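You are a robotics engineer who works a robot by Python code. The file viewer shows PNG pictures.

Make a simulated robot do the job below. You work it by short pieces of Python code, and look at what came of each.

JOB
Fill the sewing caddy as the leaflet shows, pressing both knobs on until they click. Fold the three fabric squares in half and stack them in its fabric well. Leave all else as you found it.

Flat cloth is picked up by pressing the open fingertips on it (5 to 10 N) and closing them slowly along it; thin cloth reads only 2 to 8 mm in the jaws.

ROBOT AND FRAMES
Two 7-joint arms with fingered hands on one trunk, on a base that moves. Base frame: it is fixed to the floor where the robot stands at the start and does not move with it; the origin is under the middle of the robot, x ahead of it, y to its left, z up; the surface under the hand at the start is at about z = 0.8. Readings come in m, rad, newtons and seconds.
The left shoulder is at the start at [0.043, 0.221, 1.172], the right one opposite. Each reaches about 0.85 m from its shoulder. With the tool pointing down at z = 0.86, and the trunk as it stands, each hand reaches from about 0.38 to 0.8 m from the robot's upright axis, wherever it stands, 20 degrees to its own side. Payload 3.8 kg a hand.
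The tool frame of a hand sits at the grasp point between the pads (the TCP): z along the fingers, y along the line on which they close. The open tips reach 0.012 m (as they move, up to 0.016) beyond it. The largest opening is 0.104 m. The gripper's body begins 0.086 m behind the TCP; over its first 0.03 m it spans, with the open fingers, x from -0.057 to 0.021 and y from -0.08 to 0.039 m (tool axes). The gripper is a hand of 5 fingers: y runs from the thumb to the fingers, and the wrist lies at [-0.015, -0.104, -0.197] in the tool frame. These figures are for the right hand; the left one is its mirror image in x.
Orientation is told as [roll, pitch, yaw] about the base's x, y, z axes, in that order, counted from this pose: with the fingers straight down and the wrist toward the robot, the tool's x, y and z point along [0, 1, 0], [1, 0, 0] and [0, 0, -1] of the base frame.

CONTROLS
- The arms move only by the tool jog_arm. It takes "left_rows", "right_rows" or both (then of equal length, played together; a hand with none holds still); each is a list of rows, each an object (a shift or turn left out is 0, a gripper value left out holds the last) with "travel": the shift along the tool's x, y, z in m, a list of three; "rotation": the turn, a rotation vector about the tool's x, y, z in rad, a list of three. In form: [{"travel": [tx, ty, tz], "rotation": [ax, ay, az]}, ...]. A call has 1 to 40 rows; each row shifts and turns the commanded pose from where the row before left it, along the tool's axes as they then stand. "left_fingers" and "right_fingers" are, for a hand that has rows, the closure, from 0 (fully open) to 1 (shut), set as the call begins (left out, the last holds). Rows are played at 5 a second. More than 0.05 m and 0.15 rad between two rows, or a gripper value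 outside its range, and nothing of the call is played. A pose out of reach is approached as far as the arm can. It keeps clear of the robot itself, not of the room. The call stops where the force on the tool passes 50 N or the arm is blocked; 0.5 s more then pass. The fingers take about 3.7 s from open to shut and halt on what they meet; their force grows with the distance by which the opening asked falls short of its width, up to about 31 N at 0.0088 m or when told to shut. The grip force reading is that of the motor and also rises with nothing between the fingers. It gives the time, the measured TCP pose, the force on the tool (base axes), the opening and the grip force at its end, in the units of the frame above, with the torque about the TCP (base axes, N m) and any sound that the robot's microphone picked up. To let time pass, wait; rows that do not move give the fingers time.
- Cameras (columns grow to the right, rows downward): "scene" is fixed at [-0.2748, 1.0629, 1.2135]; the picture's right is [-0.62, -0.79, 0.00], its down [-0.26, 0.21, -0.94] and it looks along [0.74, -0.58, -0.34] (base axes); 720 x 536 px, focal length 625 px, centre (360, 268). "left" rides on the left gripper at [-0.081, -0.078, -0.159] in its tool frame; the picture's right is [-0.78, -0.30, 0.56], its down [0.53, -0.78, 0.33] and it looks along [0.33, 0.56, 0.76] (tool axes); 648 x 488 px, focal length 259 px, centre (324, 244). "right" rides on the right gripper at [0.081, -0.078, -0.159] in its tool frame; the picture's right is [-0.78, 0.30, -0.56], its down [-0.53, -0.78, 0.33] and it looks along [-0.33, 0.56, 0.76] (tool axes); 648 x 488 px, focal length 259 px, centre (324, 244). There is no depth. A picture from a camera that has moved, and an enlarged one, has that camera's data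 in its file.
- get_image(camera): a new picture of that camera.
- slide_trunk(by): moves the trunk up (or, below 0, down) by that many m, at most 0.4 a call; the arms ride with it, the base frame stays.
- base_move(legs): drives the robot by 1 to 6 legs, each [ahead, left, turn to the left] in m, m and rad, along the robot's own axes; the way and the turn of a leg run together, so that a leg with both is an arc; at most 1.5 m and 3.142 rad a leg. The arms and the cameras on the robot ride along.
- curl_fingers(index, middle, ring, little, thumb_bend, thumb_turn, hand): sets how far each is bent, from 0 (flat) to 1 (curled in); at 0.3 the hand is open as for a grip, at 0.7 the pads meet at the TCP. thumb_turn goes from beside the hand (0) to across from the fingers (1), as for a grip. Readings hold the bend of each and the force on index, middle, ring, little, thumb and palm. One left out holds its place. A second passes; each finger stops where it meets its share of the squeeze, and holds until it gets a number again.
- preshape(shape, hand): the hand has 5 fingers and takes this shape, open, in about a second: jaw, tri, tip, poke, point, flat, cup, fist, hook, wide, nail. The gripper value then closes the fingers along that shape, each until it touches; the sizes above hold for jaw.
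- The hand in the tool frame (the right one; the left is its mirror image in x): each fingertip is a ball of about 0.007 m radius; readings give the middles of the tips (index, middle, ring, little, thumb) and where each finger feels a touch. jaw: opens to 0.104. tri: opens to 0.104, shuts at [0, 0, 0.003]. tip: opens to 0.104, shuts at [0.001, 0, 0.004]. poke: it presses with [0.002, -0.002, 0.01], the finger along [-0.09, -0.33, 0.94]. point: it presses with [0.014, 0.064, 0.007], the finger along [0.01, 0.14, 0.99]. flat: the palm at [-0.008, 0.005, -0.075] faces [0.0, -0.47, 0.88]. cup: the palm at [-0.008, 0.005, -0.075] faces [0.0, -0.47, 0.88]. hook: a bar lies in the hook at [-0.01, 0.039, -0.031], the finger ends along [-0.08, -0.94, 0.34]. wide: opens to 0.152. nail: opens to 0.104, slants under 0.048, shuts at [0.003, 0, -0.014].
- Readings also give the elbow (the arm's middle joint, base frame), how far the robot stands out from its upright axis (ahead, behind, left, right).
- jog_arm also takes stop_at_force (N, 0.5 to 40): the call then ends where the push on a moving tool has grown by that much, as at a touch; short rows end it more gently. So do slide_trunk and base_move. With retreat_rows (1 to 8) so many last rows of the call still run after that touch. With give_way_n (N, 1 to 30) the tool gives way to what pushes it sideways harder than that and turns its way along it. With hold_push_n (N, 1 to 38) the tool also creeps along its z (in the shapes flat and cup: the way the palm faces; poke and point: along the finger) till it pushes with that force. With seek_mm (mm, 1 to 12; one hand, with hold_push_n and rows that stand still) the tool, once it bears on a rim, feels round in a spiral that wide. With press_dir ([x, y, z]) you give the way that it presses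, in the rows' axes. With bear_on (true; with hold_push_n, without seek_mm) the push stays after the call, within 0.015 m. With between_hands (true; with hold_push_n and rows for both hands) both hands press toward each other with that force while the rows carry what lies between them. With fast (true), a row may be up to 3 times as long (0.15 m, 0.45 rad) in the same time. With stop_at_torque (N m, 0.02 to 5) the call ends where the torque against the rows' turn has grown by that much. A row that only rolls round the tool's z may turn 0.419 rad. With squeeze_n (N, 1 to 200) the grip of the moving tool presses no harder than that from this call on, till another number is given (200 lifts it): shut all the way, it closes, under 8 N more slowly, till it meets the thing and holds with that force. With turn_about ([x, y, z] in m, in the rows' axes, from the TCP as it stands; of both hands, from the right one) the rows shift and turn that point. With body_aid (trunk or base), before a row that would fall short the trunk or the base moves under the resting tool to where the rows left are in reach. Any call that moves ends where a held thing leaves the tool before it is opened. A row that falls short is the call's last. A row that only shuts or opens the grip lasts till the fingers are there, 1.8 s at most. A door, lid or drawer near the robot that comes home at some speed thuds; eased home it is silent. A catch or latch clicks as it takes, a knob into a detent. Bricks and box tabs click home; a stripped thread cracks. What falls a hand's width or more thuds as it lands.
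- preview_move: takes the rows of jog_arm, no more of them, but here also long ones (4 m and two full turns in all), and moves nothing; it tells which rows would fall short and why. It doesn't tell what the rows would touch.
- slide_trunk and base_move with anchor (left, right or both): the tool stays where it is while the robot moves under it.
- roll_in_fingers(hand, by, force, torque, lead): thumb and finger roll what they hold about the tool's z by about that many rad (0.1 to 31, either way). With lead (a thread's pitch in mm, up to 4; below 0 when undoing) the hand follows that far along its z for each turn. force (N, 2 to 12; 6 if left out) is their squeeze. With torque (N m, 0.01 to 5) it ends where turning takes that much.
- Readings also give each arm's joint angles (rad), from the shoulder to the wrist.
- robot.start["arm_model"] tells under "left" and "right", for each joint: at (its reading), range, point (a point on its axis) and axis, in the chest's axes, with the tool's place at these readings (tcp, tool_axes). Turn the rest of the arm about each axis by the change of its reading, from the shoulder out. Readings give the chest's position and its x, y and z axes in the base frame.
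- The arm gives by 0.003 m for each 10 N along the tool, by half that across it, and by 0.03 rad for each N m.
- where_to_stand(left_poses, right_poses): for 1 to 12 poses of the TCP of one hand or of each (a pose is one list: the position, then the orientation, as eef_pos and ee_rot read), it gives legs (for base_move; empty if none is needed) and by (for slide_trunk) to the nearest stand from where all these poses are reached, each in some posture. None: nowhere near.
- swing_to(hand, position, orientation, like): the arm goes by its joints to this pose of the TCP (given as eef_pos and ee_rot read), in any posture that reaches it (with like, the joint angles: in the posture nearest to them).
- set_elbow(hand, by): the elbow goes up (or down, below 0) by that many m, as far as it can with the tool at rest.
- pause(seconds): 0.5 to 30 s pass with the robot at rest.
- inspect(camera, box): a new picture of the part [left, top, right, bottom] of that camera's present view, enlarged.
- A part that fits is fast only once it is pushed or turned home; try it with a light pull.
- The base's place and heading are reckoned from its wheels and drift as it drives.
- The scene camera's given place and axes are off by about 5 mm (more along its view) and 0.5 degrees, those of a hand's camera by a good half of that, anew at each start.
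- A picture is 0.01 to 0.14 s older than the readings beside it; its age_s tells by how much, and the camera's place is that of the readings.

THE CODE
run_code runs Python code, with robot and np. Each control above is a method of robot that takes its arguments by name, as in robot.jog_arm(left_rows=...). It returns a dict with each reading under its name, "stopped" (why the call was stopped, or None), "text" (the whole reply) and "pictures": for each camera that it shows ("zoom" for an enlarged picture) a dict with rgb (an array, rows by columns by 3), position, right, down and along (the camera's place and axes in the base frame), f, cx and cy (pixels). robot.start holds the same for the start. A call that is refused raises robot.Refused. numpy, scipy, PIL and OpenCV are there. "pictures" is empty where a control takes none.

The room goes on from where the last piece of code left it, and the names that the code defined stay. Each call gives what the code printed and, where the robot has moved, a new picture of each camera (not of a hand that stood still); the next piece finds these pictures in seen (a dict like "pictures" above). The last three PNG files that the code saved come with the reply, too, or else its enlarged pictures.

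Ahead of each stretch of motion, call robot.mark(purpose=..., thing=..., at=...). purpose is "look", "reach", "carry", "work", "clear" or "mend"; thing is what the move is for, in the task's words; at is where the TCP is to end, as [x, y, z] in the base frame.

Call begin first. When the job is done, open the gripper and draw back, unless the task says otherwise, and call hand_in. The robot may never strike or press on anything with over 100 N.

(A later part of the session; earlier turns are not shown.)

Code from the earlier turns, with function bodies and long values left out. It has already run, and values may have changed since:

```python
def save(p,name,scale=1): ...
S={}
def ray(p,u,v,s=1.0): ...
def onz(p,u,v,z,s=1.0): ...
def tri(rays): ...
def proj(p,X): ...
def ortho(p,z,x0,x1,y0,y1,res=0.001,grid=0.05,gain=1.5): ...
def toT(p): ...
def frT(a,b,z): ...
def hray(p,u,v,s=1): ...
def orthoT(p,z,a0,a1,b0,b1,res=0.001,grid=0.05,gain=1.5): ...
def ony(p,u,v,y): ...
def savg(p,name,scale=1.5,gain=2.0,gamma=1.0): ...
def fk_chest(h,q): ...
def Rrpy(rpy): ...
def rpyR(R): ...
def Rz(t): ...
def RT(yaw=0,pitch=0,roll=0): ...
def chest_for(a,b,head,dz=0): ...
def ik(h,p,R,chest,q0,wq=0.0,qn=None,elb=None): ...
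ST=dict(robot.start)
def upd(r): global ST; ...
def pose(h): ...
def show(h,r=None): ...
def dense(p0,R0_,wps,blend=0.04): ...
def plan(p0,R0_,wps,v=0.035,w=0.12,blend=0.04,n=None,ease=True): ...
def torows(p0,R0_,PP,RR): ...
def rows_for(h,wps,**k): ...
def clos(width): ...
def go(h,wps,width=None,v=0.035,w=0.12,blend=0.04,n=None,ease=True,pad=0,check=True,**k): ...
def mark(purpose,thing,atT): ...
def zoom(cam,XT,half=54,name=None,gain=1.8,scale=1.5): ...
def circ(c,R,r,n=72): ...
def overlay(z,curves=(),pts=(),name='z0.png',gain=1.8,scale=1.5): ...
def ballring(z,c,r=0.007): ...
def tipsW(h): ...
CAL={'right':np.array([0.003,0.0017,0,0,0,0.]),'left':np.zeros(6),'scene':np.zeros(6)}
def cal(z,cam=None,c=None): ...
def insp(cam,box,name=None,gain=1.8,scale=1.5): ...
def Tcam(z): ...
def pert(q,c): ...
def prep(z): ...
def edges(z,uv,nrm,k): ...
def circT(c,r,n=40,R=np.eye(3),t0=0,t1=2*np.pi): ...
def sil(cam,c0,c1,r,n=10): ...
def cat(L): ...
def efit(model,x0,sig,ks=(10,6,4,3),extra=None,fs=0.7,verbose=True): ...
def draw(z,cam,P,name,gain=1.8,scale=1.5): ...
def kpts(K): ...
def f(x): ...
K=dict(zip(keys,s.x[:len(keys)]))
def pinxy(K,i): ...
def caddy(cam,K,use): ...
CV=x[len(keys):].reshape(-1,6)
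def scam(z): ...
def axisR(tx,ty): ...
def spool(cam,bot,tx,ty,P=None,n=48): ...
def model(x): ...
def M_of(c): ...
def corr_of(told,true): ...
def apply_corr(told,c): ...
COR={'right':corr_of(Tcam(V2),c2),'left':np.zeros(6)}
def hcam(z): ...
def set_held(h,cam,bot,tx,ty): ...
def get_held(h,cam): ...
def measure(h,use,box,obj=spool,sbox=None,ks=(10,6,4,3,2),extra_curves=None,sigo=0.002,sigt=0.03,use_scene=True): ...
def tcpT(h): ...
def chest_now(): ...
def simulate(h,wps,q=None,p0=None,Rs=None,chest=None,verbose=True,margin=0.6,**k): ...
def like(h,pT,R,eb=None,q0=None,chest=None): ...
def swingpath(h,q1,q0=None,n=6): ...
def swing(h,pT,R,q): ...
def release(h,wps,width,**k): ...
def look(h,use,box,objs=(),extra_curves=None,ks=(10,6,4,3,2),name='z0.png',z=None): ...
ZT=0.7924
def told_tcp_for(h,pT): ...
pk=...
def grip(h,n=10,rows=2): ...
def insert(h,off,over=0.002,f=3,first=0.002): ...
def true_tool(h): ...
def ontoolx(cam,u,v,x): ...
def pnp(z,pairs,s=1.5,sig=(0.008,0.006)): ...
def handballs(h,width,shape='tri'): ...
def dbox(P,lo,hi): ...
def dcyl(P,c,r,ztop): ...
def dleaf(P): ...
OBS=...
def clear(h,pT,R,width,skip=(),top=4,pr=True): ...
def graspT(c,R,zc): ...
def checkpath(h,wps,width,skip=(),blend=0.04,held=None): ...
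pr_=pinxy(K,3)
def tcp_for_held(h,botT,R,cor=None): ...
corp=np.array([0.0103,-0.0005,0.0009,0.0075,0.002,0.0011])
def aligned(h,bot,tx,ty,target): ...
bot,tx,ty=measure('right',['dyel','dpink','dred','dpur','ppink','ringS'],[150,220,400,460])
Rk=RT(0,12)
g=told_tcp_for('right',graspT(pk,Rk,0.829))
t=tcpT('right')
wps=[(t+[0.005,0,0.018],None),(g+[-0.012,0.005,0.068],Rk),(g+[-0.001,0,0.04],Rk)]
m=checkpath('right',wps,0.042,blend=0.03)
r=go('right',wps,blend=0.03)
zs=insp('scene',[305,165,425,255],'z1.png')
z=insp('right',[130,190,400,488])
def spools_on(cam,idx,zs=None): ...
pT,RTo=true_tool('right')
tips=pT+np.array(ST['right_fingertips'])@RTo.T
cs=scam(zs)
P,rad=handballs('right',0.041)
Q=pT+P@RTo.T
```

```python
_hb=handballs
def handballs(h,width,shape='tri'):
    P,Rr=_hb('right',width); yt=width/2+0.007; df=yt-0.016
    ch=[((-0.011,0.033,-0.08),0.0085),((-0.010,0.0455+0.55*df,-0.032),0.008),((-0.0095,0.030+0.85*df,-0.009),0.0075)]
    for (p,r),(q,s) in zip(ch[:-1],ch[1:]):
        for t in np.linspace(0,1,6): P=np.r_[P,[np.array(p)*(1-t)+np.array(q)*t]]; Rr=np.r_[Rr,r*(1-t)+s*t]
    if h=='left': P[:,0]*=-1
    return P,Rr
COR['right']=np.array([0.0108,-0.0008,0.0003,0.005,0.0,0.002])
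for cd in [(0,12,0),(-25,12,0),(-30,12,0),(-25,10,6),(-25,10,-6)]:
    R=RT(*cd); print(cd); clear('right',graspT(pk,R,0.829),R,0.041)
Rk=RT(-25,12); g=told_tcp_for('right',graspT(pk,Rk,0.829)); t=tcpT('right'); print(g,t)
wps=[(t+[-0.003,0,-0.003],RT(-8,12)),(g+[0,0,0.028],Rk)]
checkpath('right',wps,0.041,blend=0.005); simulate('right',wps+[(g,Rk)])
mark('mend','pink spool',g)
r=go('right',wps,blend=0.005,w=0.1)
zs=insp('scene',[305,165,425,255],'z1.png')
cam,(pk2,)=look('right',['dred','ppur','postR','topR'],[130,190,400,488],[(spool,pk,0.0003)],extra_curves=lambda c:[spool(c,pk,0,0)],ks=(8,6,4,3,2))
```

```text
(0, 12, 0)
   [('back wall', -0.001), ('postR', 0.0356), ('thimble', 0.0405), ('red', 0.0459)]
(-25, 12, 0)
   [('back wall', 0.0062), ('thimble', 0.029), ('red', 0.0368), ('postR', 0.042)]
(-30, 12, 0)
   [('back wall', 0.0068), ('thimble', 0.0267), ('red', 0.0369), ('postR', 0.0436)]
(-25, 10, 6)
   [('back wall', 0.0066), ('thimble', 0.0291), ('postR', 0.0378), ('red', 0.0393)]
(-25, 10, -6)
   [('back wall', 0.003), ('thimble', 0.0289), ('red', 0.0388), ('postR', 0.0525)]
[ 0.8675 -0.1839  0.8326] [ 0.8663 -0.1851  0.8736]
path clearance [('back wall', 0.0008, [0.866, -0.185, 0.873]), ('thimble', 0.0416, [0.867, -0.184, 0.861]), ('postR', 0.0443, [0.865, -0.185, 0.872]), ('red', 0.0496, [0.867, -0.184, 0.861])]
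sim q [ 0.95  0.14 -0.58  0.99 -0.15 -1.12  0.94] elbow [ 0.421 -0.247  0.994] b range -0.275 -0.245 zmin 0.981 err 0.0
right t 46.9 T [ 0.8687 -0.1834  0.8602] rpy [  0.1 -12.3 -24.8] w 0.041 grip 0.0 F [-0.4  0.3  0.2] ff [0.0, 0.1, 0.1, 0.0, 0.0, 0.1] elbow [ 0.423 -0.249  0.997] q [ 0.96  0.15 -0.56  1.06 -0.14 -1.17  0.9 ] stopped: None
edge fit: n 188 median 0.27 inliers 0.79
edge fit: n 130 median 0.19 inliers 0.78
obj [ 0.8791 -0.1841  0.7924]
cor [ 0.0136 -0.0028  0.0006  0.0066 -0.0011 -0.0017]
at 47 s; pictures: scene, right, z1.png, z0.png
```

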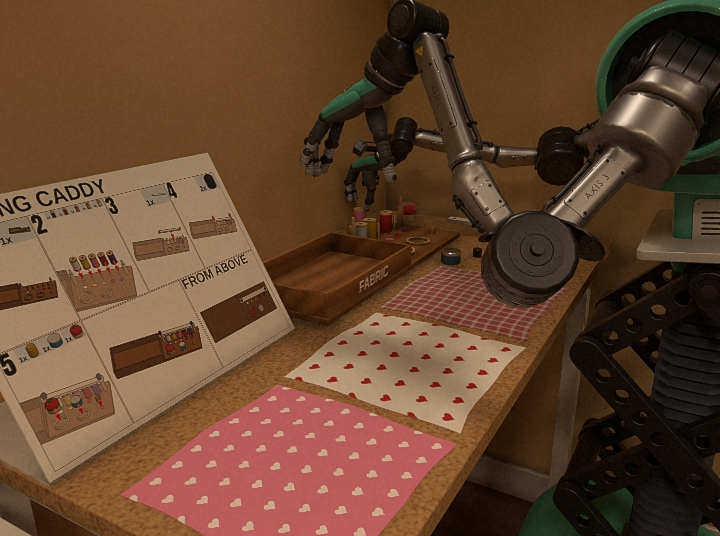

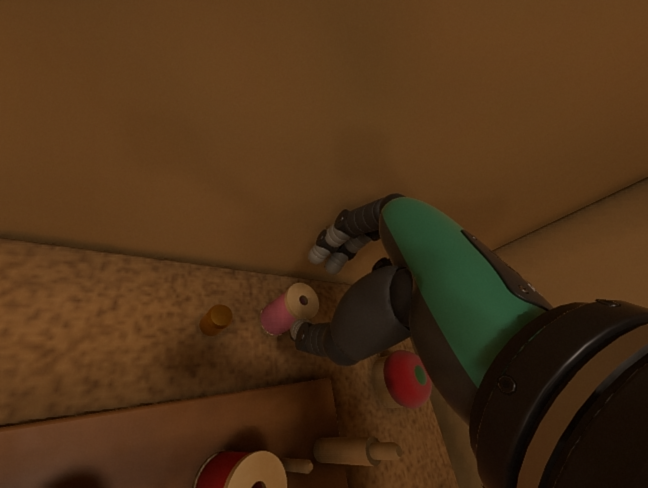

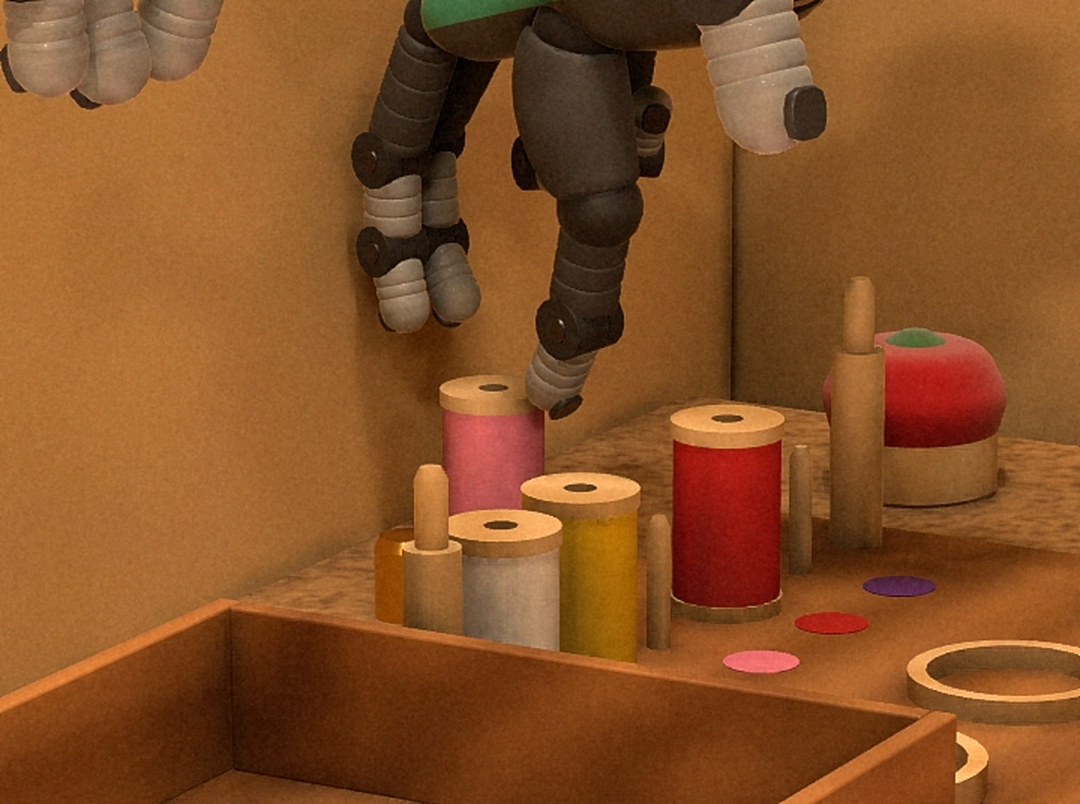

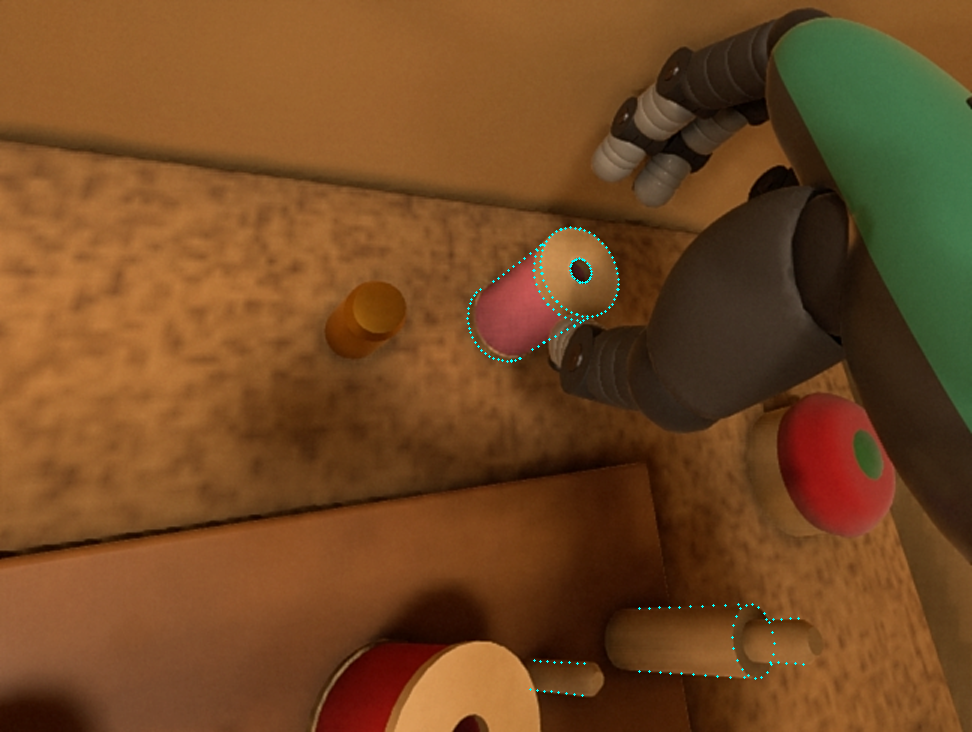

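```python
g2=told_tcp_for('right',graspT(pk,Rk,0.829)); t=tcpT('right'); print(g2,t)
g=np.r_[0.35*t[:2]+0.65*g2[:2],g2[2]]
mark('reach','pink spool',g)
r=go('right',[(np.r_[g[:2],t[2]-0.004],Rk),(g,Rk)],v=0.008,blend=0.003,ease=False,stop_at_force=4)
if not r['stopped']:
    r=grip('right')
    z=insp('right',[240,220,380,350],'z0.png'); set_held('right',hcam(z),pk,0,0)
t=tcpT('right'); pp_=pinxy(K,2); Rp=RT(0,9.5)
corp=np.array([0.0102,0.0008,0.0,0.006,0.0,0.0015])
tg=tcp_for_held('right',pp_+[0,0,0.043],RT(0,12),corp); print(tg)
wps=[(t+[-0.003,0,0.075],Rk),(tg+[0.02,-0.015,0.025],RT(-5,10)),(tg+[0,0,0.018],Rp),(tg,Rp)]
m=checkpath('right',wps,0.024,blend=0.03); q=simulate('right',wps)
```

```text
[ 0.8649 -0.1818  0.8327] [ 0.8687 -0.1834  0.8602]
right t 48.4 T [ 0.8665 -0.1823  0.8332] rpy [  0.  -11.6 -25.2] w 0.041 grip 0.0 F [ 0.1 -0.2  0. ] ff [0.1, 0.0, 0.1, 0.1, 0.0, 0.1] elbow [ 0.421 -0.244  0.992] q [ 0.94  0.13 -0.56  1.   -0.16 -1.13  0.93] stopped: None
right t 49.9 T [ 0.8662 -0.1824  0.8329] rpy [  0.  -11.6 -25.2] w 0.0213 grip 7.2 F [-0.1 -0.2  0.3] ff [4.8, 2.9, 0.0, 0.0, 7.3, 0.0] elbow [ 0.421 -0.244  0.992] q [ 0.94  0.13 -0.56  1.   -0.16 -1.13  0.93] stopped: None
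[[0.009, 0.015, 0.0037], [-0.009, 0.0164, 0.0049], [-0.0249, -0.0067, -0.0576], [-0.0362, -0.0081, -0.0641], [-0.0018, -0.0211, 0.0032]]
[ 0.7688 -0.0958  0.8908]
path clearance [('back wall', 0.0089, [0.866, -0.182, 0.837]), ('red', 0.0279, [0.769, -0.096, 0.891]), ('thimble', 0.033, [0.866, -0.182, 0.837]), ('yel', 0.033, [0.769, -0.096, 0.891])]
sim q [ 0.77  0.31 -0.63  1.63  0.15 -1.32  0.64] elbow [ 0.38  -0.292  0.96 ] b range -0.292 -0.246 zmin 0.96 err 0.0001
at 50 s; pictures: scene, right, z0.png
```

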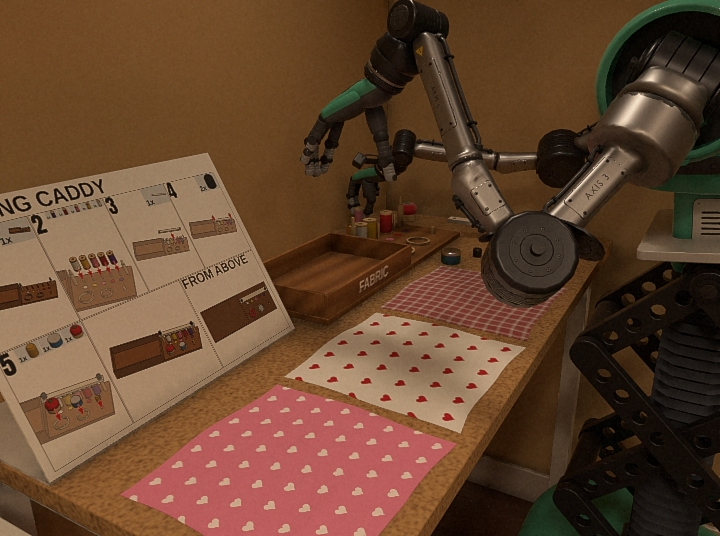

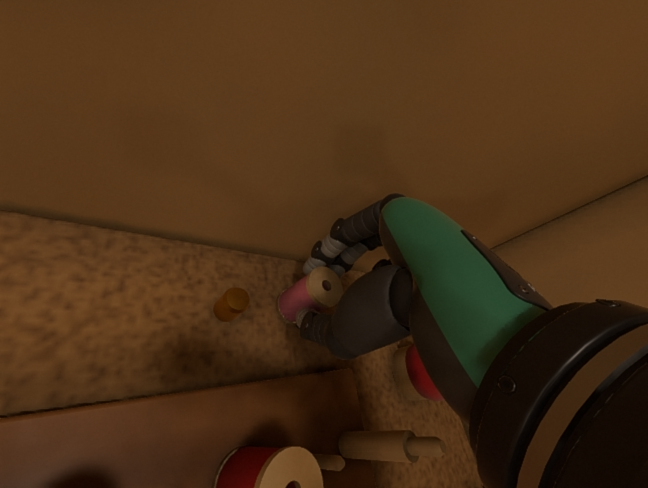

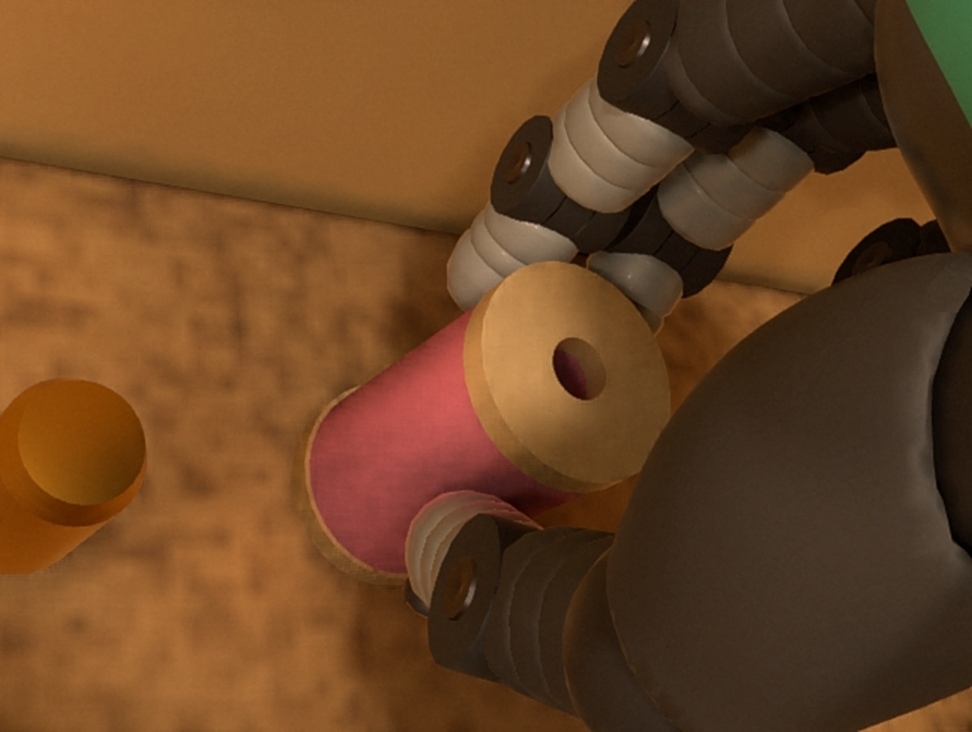

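```python
wps=[(t+[-0.003,0,0.08],Rk),(tg+[0.025,-0.005,0.028],RT(-5,10)),(tg+[0,0,0.02],Rp),(tg,Rp)]
hb=(np.array([[0,-0.005,0.028],[0,-0.002,0.012]]),np.array([0.017,0.015]))
m=checkpath('right',wps,0.024,blend=0.03,held=hb); assert m>0.004
mark('carry','pink spool',tg-[0,0,0.043])
r=go('right',wps,blend=0.03)
COR['right']=corp.copy()
bot,tx,ty=measure('right',['dwh','dyel','dpink','dred','postL','topL','ringS'],[140,215,400,460],ks=(14,10,6,4,3,2))
print('off',pp_-bot)
```

```text
path clearance [('red', 0.0048, [0.769, -0.096, 0.891]), ('back wall', 0.0089, [0.866, -0.182, 0.837]), ('yel', 0.0122, [0.769, -0.096, 0.891]), ('thimble', 0.0314, [0.866, -0.182, 0.845])]
right t 52.1 T [ 0.7679 -0.0951  0.8899] rpy [-0.1 -9.6 -0. ] w 0.0194 grip 10.2 F [ 0.4 -0.4 -0.3] ff [5.3, 4.3, 0.0, 0.0, 9.5, 0.1] elbow [ 0.378 -0.288  0.957] q [ 0.75  0.29 -0.62  1.64  0.14 -1.32  0.62] stopped: None
edge fit: n 209 median 0.17 inliers 0.98
edge fit: n 462 median 0.19 inliers 0.93
held bottom [ 0.7782 -0.0953  0.8515] tilt deg [-2.4  0.4] cor [0.0105 0.0003 0.     0.0056 0.0013 0.0006]
off [ 0.0005  0.0013 -0.0445]
at 52 s; pictures: scene, right, z0.png, z1.png
```

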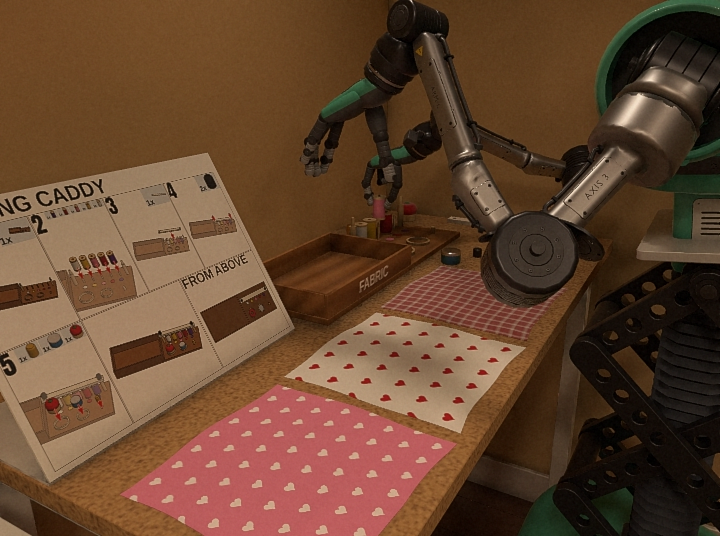

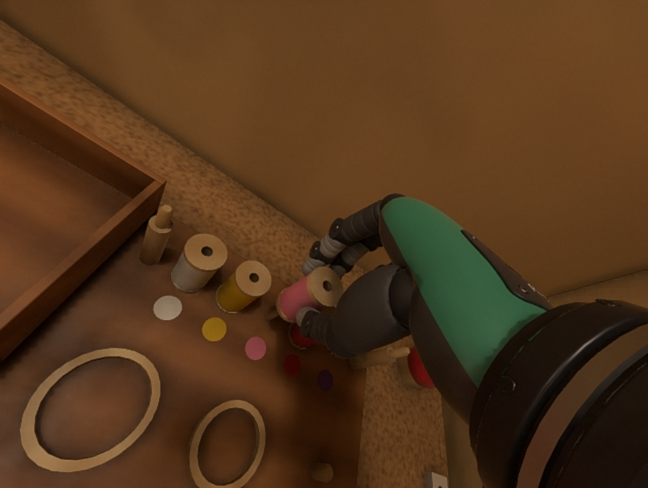

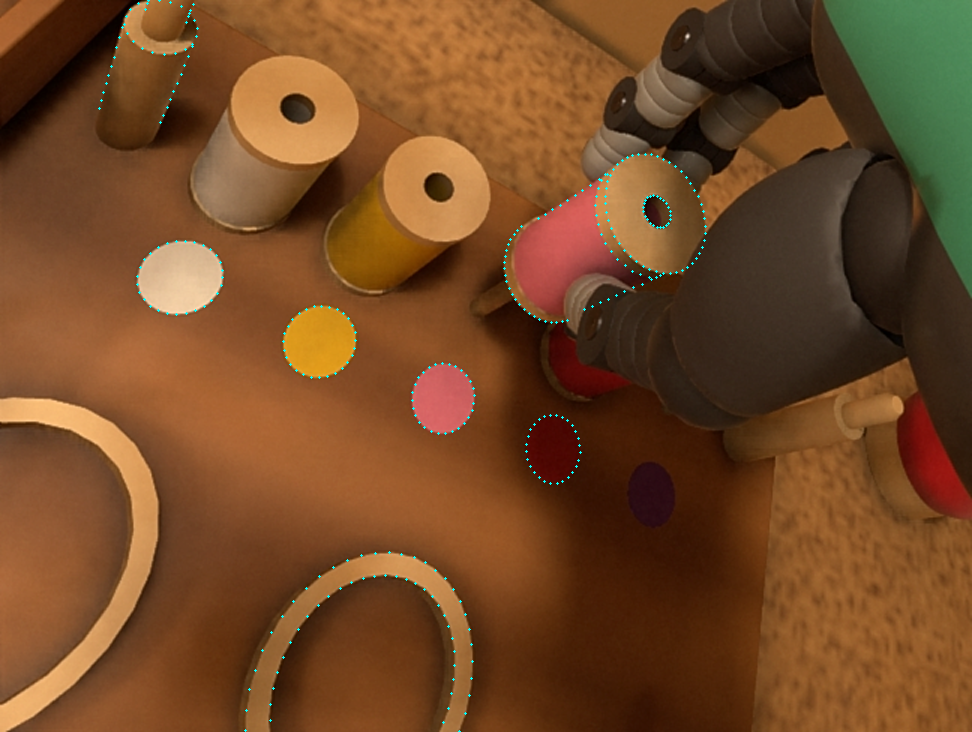

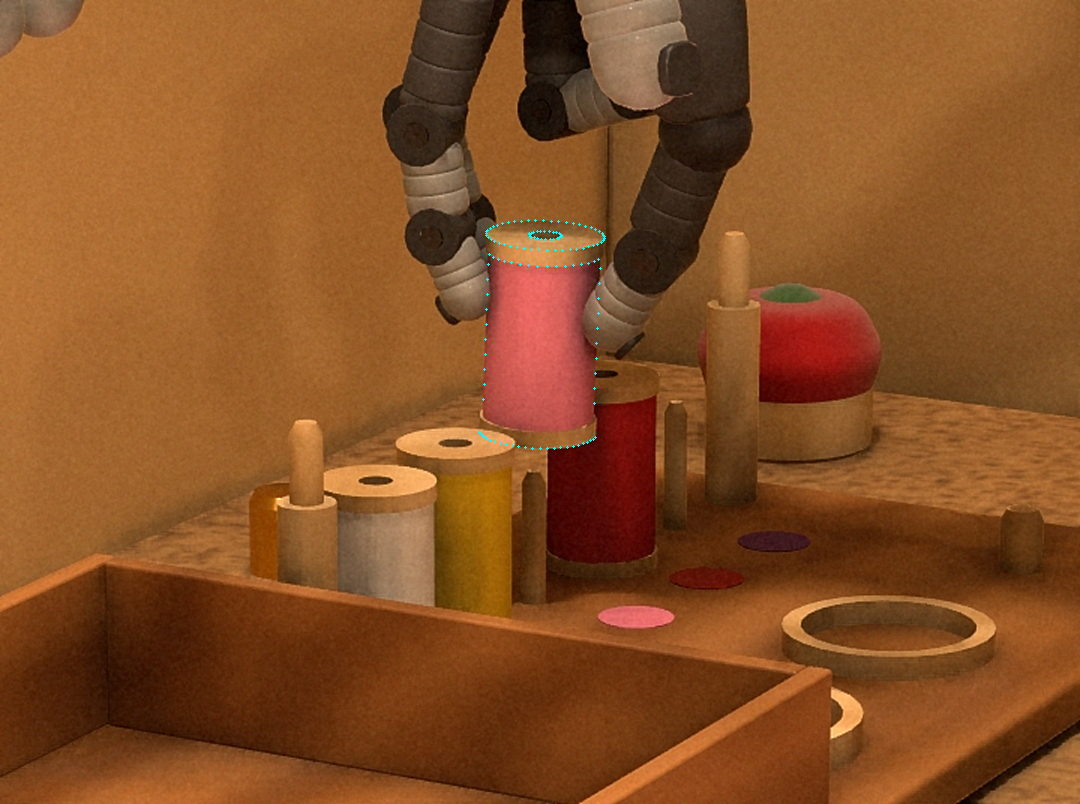

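```python
def insert2(h,bot,tx,ty,seat,start,over=0.002,f=3,v=0.005):
    p1,R1=aligned(h,bot,tx,ty,np.r_[seat[:2],start]); p2=p1+[0,0,seat[2]-start-over]; t=tcpT(h)
    r=go(h,[(p1,R1),(p2,R1)],v=v,w=0.03,blend=0.001,ease=False,stop_at_force=f)
    print('left over',tcpT(h)-(p2+[0,0,over])); return r
r=insert2('right',bot,tx,ty,pp_,0.847)
zs=insp('scene',[325,180,445,270],'z0.png')
```

```text
right t 54.9 T [ 0.7708 -0.094   0.8462] rpy [ 0.2 -7.4 -0. ] w 0.0198 grip 10.0 F [-0.2 -0.7  1.7] ff [7.4, 4.8, 0.1, 0.1, 10.4, 0.0] elbow [ 0.373 -0.282  0.951] q [ 0.72  0.27 -0.63  1.54  0.13 -1.24  0.62] stopped: stopped in row 10 (right hand): the force on the tool changed by as much as was asked; the commanded pose now lies on the row's line, as far along as the tool got
left over [0.0008 0.0001 0.0009]
at 55 s; pictures: scene, right, z0.png
```

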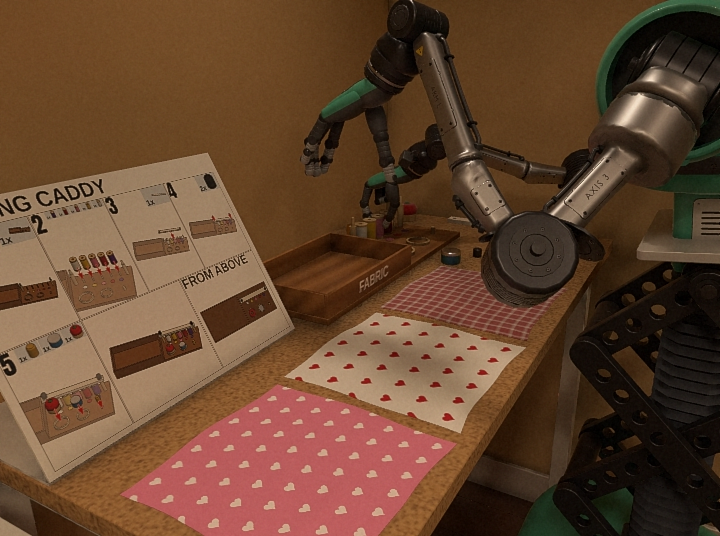

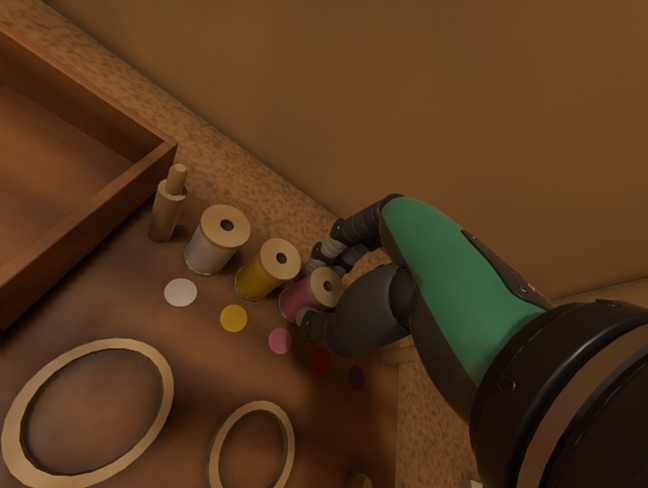

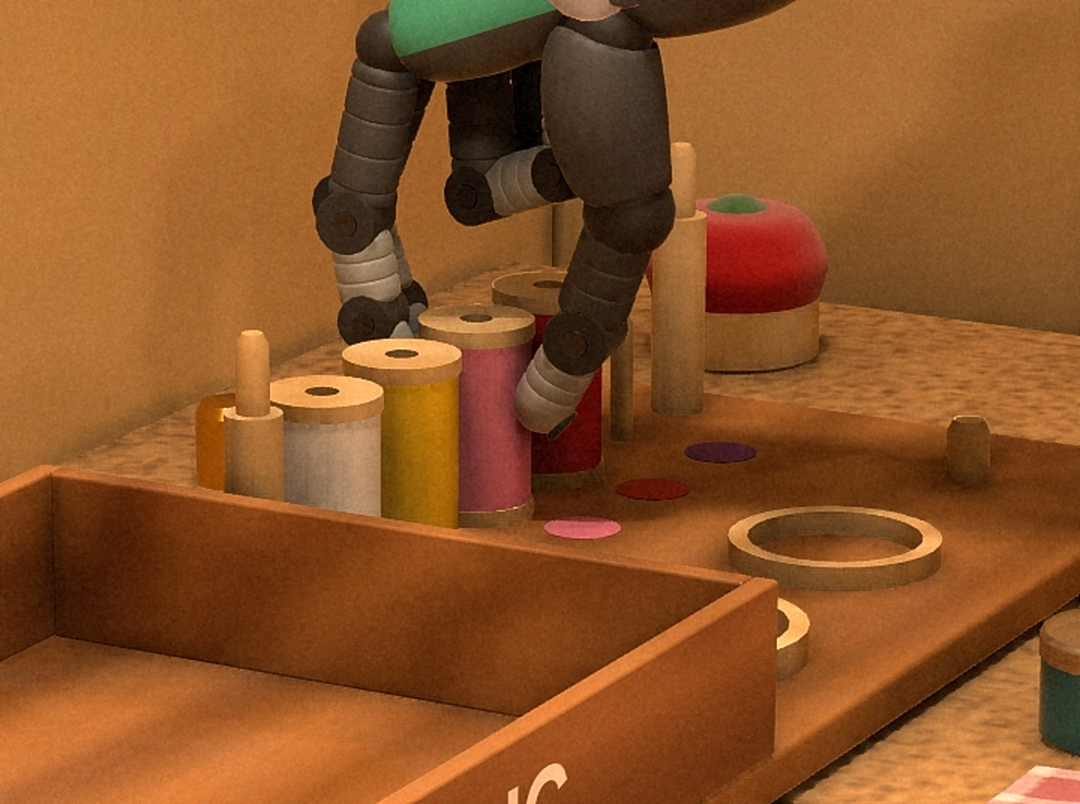

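```python
OBS['pink']=lambda P:dcyl(P,pinxy(K,2),0.015,0.858)
pur=np.array([0.882,0.344,ZT]); ppu=pinxy(K,4)
for cd in [(35,13,0),(45,12,0),(40,12,-5),(45,10,-8),(55,8,-10)]:
    R=RT(*cd); p=graspT(pur,R,0.829); q,e,pts=ik('left',frT(*(p-[0.008,0.007,0])),R,chest_now(),np.array(ST['left_joint angles']),wq=0.001)
    print(cd,'ik',round(e,4),q.round(2),'elbow',toT(pts[3]).round(3)); clear('left',p,R,0.04)
    for yaw in (-15,):
        R=RT(yaw,*cd[1:]); p=graspT(ppu,R,0.8436); q,e,pts=ik('left',frT(*(p-[0.008,0.004,0])),R,chest_now(),np.array([0.9,0,-0.9,1.1,0,-1,0.6]),wq=0.001)
        print('    place',yaw,'ik',round(e,4),q.round(2),'elbow',toT(pts[3]).round(3),'wrist',toT(pts[5]).round(3)); clear('left',p,R,0.04)
tp=np.array([0.53,-0.29,0.91]); q=like('right',tp,RT(-25),eb=-0.28)
q0=simulate('right',[(tcpT('right')+[0,0,0.06],None)]); swingpath('right',q,q0)
```

```text
(35, 13, 0) ik 0.0 [ 0.93  0.31 -0.42  0.94 -0.14 -1.05  0.91] elbow [0.417 0.298 0.998]
   [('back wall', 0.0056), ('well back', 0.0147), ('well left', 0.0261), ('leaflet', 0.0456)]
    place -15 ik 0.0 [ 0.98 -0.28 -0.9   0.92 -0.05 -0.99  0.77] elbow [0.413 0.119 1.007] wrist [ 0.633 -0.125  1.016]
   [('postR', 0.0152), ('red', 0.0193), ('pink', 0.0394), ('thimble', 0.0639)]
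(45, 12, 0) ik 0.0 [ 1.03  0.26 -0.49  0.8  -0.2  -1.14  1.1 ] elbow [0.435 0.283 1.017]
   [('back wall', 0.0074), ('well back', 0.02), ('well left', 0.0335), ('leaflet', 0.0563)]
    place -15 ik 0.0 [ 1.01 -0.27 -0.93  0.9  -0.   -0.99  0.78] elbow [0.417 0.12  1.013] wrist [ 0.636 -0.126  1.018]
   [('postR', 0.0153), ('red', 0.0193), ('pink', 0.0396), ('thimble', 0.0637)]
(40, 12, -5) ik 0.0 [ 0.92  0.3  -0.39  0.95 -0.14 -1.05  0.99] elbow [0.415 0.298 0.996]
   [('back wall', 0.008), ('well back', 0.0155), ('well left', 0.0271), ('leaflet', 0.0417)]
    place -15 ik 0.0 [ 0.96 -0.25 -0.86  0.95  0.03 -0.95  0.73] elbow [0.413 0.128 1.002] wrist [ 0.641 -0.11   1.016]
   [('postR', 0.0152), ('red', 0.0193), ('pink', 0.0348), ('thimble', 0.0636)]
(45, 10, -8) ik 0.0 [ 0.94  0.29 -0.38  0.93 -0.13 -1.08  1.07] elbow [0.418 0.295 0.999]
   [('back wall', 0.0096), ('well back', 0.0178), ('well left', 0.0292), ('leaflet', 0.0411)]
    place -15 ik 0.0 [ 0.97 -0.24 -0.83  0.93  0.1  -0.94  0.69] elbow [0.415 0.129 1.004] wrist [ 0.649 -0.101  1.019]
   [('postR', 0.0153), ('red', 0.0181), ('pink', 0.0323), ('yel', 0.0613)]
(55, 8, -10) ik 0.0 [ 1.    0.26 -0.42  0.84 -0.17 -1.15  1.25] elbow [0.43  0.286 1.011]
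   [('back wall', 0.0133), ('well back', 0.0227), ('well left', 0.0293), ('leaflet', 0.0472)]
    place -15 ik 0.0 [ 0.98 -0.25 -0.8   0.91  0.16 -0.94  0.66] elbow [0.417 0.128 1.008] wrist [ 0.657 -0.096  1.022]
   [('postR', 0.0155), ('red', 0.0171), ('pink', 0.0308), ('yel', 0.0599)]
like [ 0.01  0.2   0.12  2.51 -0.03 -1.82  0.38] err 0.0 elbow [ 0.187 -0.28   0.884]
sim q [ 0.8   0.27 -0.6   1.61  0.17 -1.38  0.59] elbow [ 0.389 -0.282  0.966] b range -0.283 -0.282 zmin 0.952 err 0.0
   [ 0.771 -0.094  0.906] [ 0.389 -0.282  0.966]
   [ 0.733 -0.114  0.906] [ 0.356 -0.281  0.938]
   [ 0.693 -0.149  0.906] [ 0.318 -0.281  0.915]
   [ 0.647 -0.194  0.905] [ 0.277 -0.28   0.898]
   [ 0.593 -0.243  0.906] [ 0.233 -0.28   0.888]
   [ 0.53 -0.29  0.91] [ 0.187 -0.28   0.884]
at 55 s; pictures: none, as the robot has not moved
```

```python
def seg(p,q,n=10):
    p=np.asarray(p,float);q=np.asarray(q,float); t=np.linspace(0.08,0.92,n)[:,None]; return p+(q-p)*t,np.tile((q-p)/np.linalg.norm(q-p),(n,1))
BAR=dict(L=0.256,W=0.028,T=0.009,hx=0.1138,rh=0.0048)
def barcurves(cam,c,R,P=None,parts='all'):
    """c: middle of the top face; R columns: along, across, up"""
    P=P or BAR; c=np.asarray(c,float); L,Wd,T=P['L']/2,P['W']/2,P['T']; ex,ey,ez=R.T; out=[]
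    d=cam['position']-c
    for s in (1,-1):
        out.append(seg(c-L*ex+s*Wd*ey,c+L*ex+s*Wd*ey,40)); out.append(seg(c+s*L*ex-Wd*ey,c+s*L*ex+Wd*ey,8)); out.append(circT(c+s*P['hx']*ex,P['rh'],24,R))
        if s*(d@ey)>Wd+0.02: out.append(seg(c-L*ex+s*Wd*ey-T*ez,c+L*ex+s*Wd*ey-T*ez,40))
        if s*(d@ex)>L+0.02: out.append(seg(c+s*L*ex-Wd*ey-T*ez,c+s*L*ex+Wd*ey-T*ez,8))
    return cat(out)
CAL_new=CAL['right'].copy(); CAL['right']=np.array([0.003,0.0017,0,0,0,0.])
c5=pert(Tcam(S[5]),CV[1]); c0_=pert(Tcam(S[2]),CV[1]); CAL['right']=CAL_new
cs1=scam(S[1]); c3=pert(Tcam(S[3]),CV[2])
h1=onz(c5,545,158,ZT+0.009,1.5); h2=onz(c5,557,594,ZT+0.009,1.5); print(h1,h2,np.linalg.norm(h1-h2))
def model(x):
    P=dict(BAR); P.update(L=x[4],W=x[5],T=x[6],hx=x[7],rh=x[8]); R=Rz(x[3])
    return [(z,c,*barcurves(c,x[:3],R,P)) for z,c in((S[5],c5),(S[1],cs1),(S[3],c3))]
x=efit(model,np.r_[(h1+h2)/2,np.arctan2(*(h1-h2)[[1,0]]),0.256,0.028,0.009,0.1138,0.0048],[0.002,0.002,0.002,0.01,0.003,0.002,0.002,0.001,0.001],ks=(6,4,3,2))
print(x); BAR.update(L=x[4],W=x[5],T=x[6],hx=x[7],rh=x[8]); barc=x[:3].copy(); baryaw=x[3]
m=model(x); draw(*m[0][:3],'z0.png'); draw(*m[1][:3],'z1.png')
for tp,yaw in [((0.575,-0.352,0.805),-90),((0.50,-0.345,0.87),-90),((0.52,-0.335,0.87),-70),((0.54,-0.32,0.88),-50)]:
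    q=like('right',np.array(tp),RT(yaw),eb=-0.28)
```

```text
[ 0.697  -0.355   0.8014] [ 0.4677 -0.3543  0.8014] 0.22923025281518936
edge fit: n 355 median 0.17 inliers 0.95
[ 0.5813 -0.3537  0.8026 -0.0014  0.2569  0.027   0.0092  0.114   0.0048]
like [ 0.23  0.21 -0.06  1.91 -0.47 -1.99  1.4 ] err 0.0 elbow [ 0.252 -0.28   0.891]
like [ 0.1  -0.08  0.09  2.29 -0.82 -2.01  1.  ] err 0.0019 elbow [ 0.215 -0.198  0.88 ]
like [ 0.05  0.21  0.01  2.33 -0.44 -2.    1.  ] err 0.0 elbow [ 0.199 -0.28   0.884]
like [ 0.04  0.2   0.05  2.37 -0.29 -1.86  0.74] err 0.0 elbow [ 0.196 -0.28   0.884]
at 55 s; pictures: z0.png, z1.png
```

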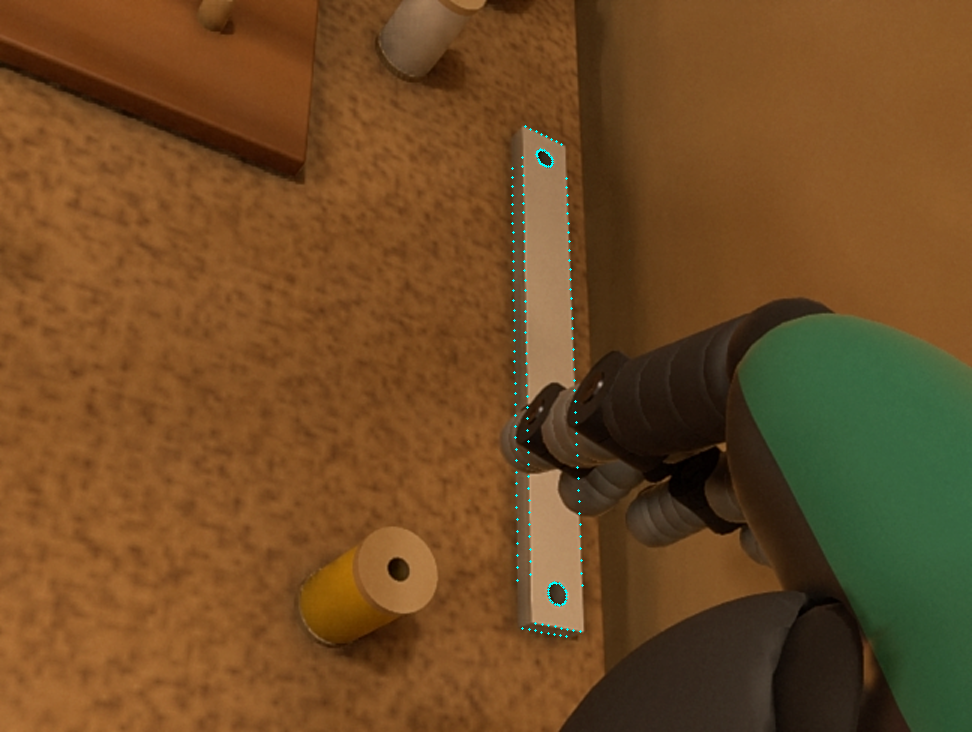

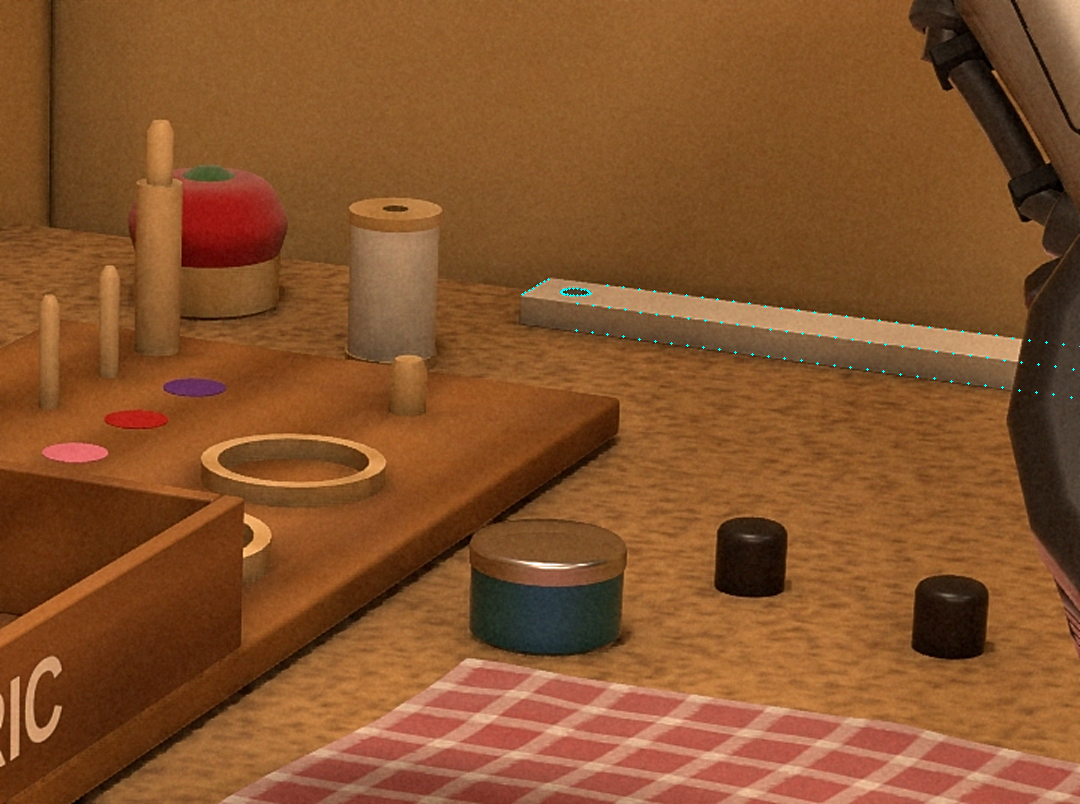

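```python
t=tcpT('right'); tp=np.array([0.54,-0.318,0.88]); mark('clear','pink spool',tp)
r=release('right',[(t+[0,0,0.045],None),(t+[-0.02,0,0.06],None)],0.044,v=0.025,blend=0.015)
q=like('right',tp,RT(-50),eb=-0.255); swingpath('right',q)
r=swing('right',tp,RT(-50),q)
mark('reach','purple spool',(0.874,0.337,0.833))
r=upd(robot.preshape(shape='tri',hand='left')); show('left'); print(ST['left_fingertips'])
zL=insp('left',[230,180,420,420],'z0.png',gain=1.3); zLs=insp('scene',[290,110,410,200],'z1.png')
```

```text
right t 57.5 T [ 0.7506 -0.0945  0.906 ] rpy [ 0.2 -7.5 -0.2] w 0.0445 grip 0.1 F [ 0.1 -0.1  0. ] ff [0.0, 0.0, 0.0, 0.0, 0.0, 0.0] elbow [ 0.378 -0.288  0.957] q [ 0.75  0.29 -0.59  1.71  0.16 -1.42  0.61] stopped: None
like [ 0.04  0.12  0.06  2.37 -0.36 -1.83  0.66] err 0.0 elbow [ 0.198 -0.255  0.88 ]
   [ 0.751 -0.094  0.906] [ 0.378 -0.288  0.957]
   [ 0.724 -0.121  0.905] [ 0.348 -0.282  0.932]
   [ 0.693 -0.161  0.901] [ 0.314 -0.275  0.912]
   [ 0.653 -0.21   0.893] [ 0.278 -0.268  0.896]
   [ 0.603 -0.264  0.885] [ 0.238 -0.262  0.885]
   [ 0.54  -0.318  0.88 ] [ 0.198 -0.255  0.88 ]
right t 59.4 T [ 0.5404 -0.3174  0.8798] rpy [  0.2   0.2 -50.1] w 0.0445 grip 0.1 F [-0.2  0.3  0.1] ff [0.0, 0.0, 0.1, 0.0, 0.0, 0.0] elbow [ 0.196 -0.292  0.888] q [ 0.03  0.25  0.03  2.38 -0.25 -1.87  0.78] stopped: None
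left t 60.3 T [0.5961 0.3113 1.0472] rpy [ 0.1 -0.4 -0.4] w 0.1022 grip 0.0 F [-0.3 -0.2  0.3] ff [0.0, 0.0, 0.1, 0.0, 0.1, 0.0] elbow [0.305 0.423 0.989] q [ 0.52  0.74  0.14  2.24  0.81 -1.91  0.37] stopped: None
[[-0.0077, 0.0571, 0.0025], [0.0084, 0.0583, 0.0041], [0.0248, -0.0072, -0.0527], [0.0371, -0.0093, -0.0555], [-0.0005, -0.0593, 0.0017]]
at 60 s; pictures: scene, right, z0.png, z1.png
```

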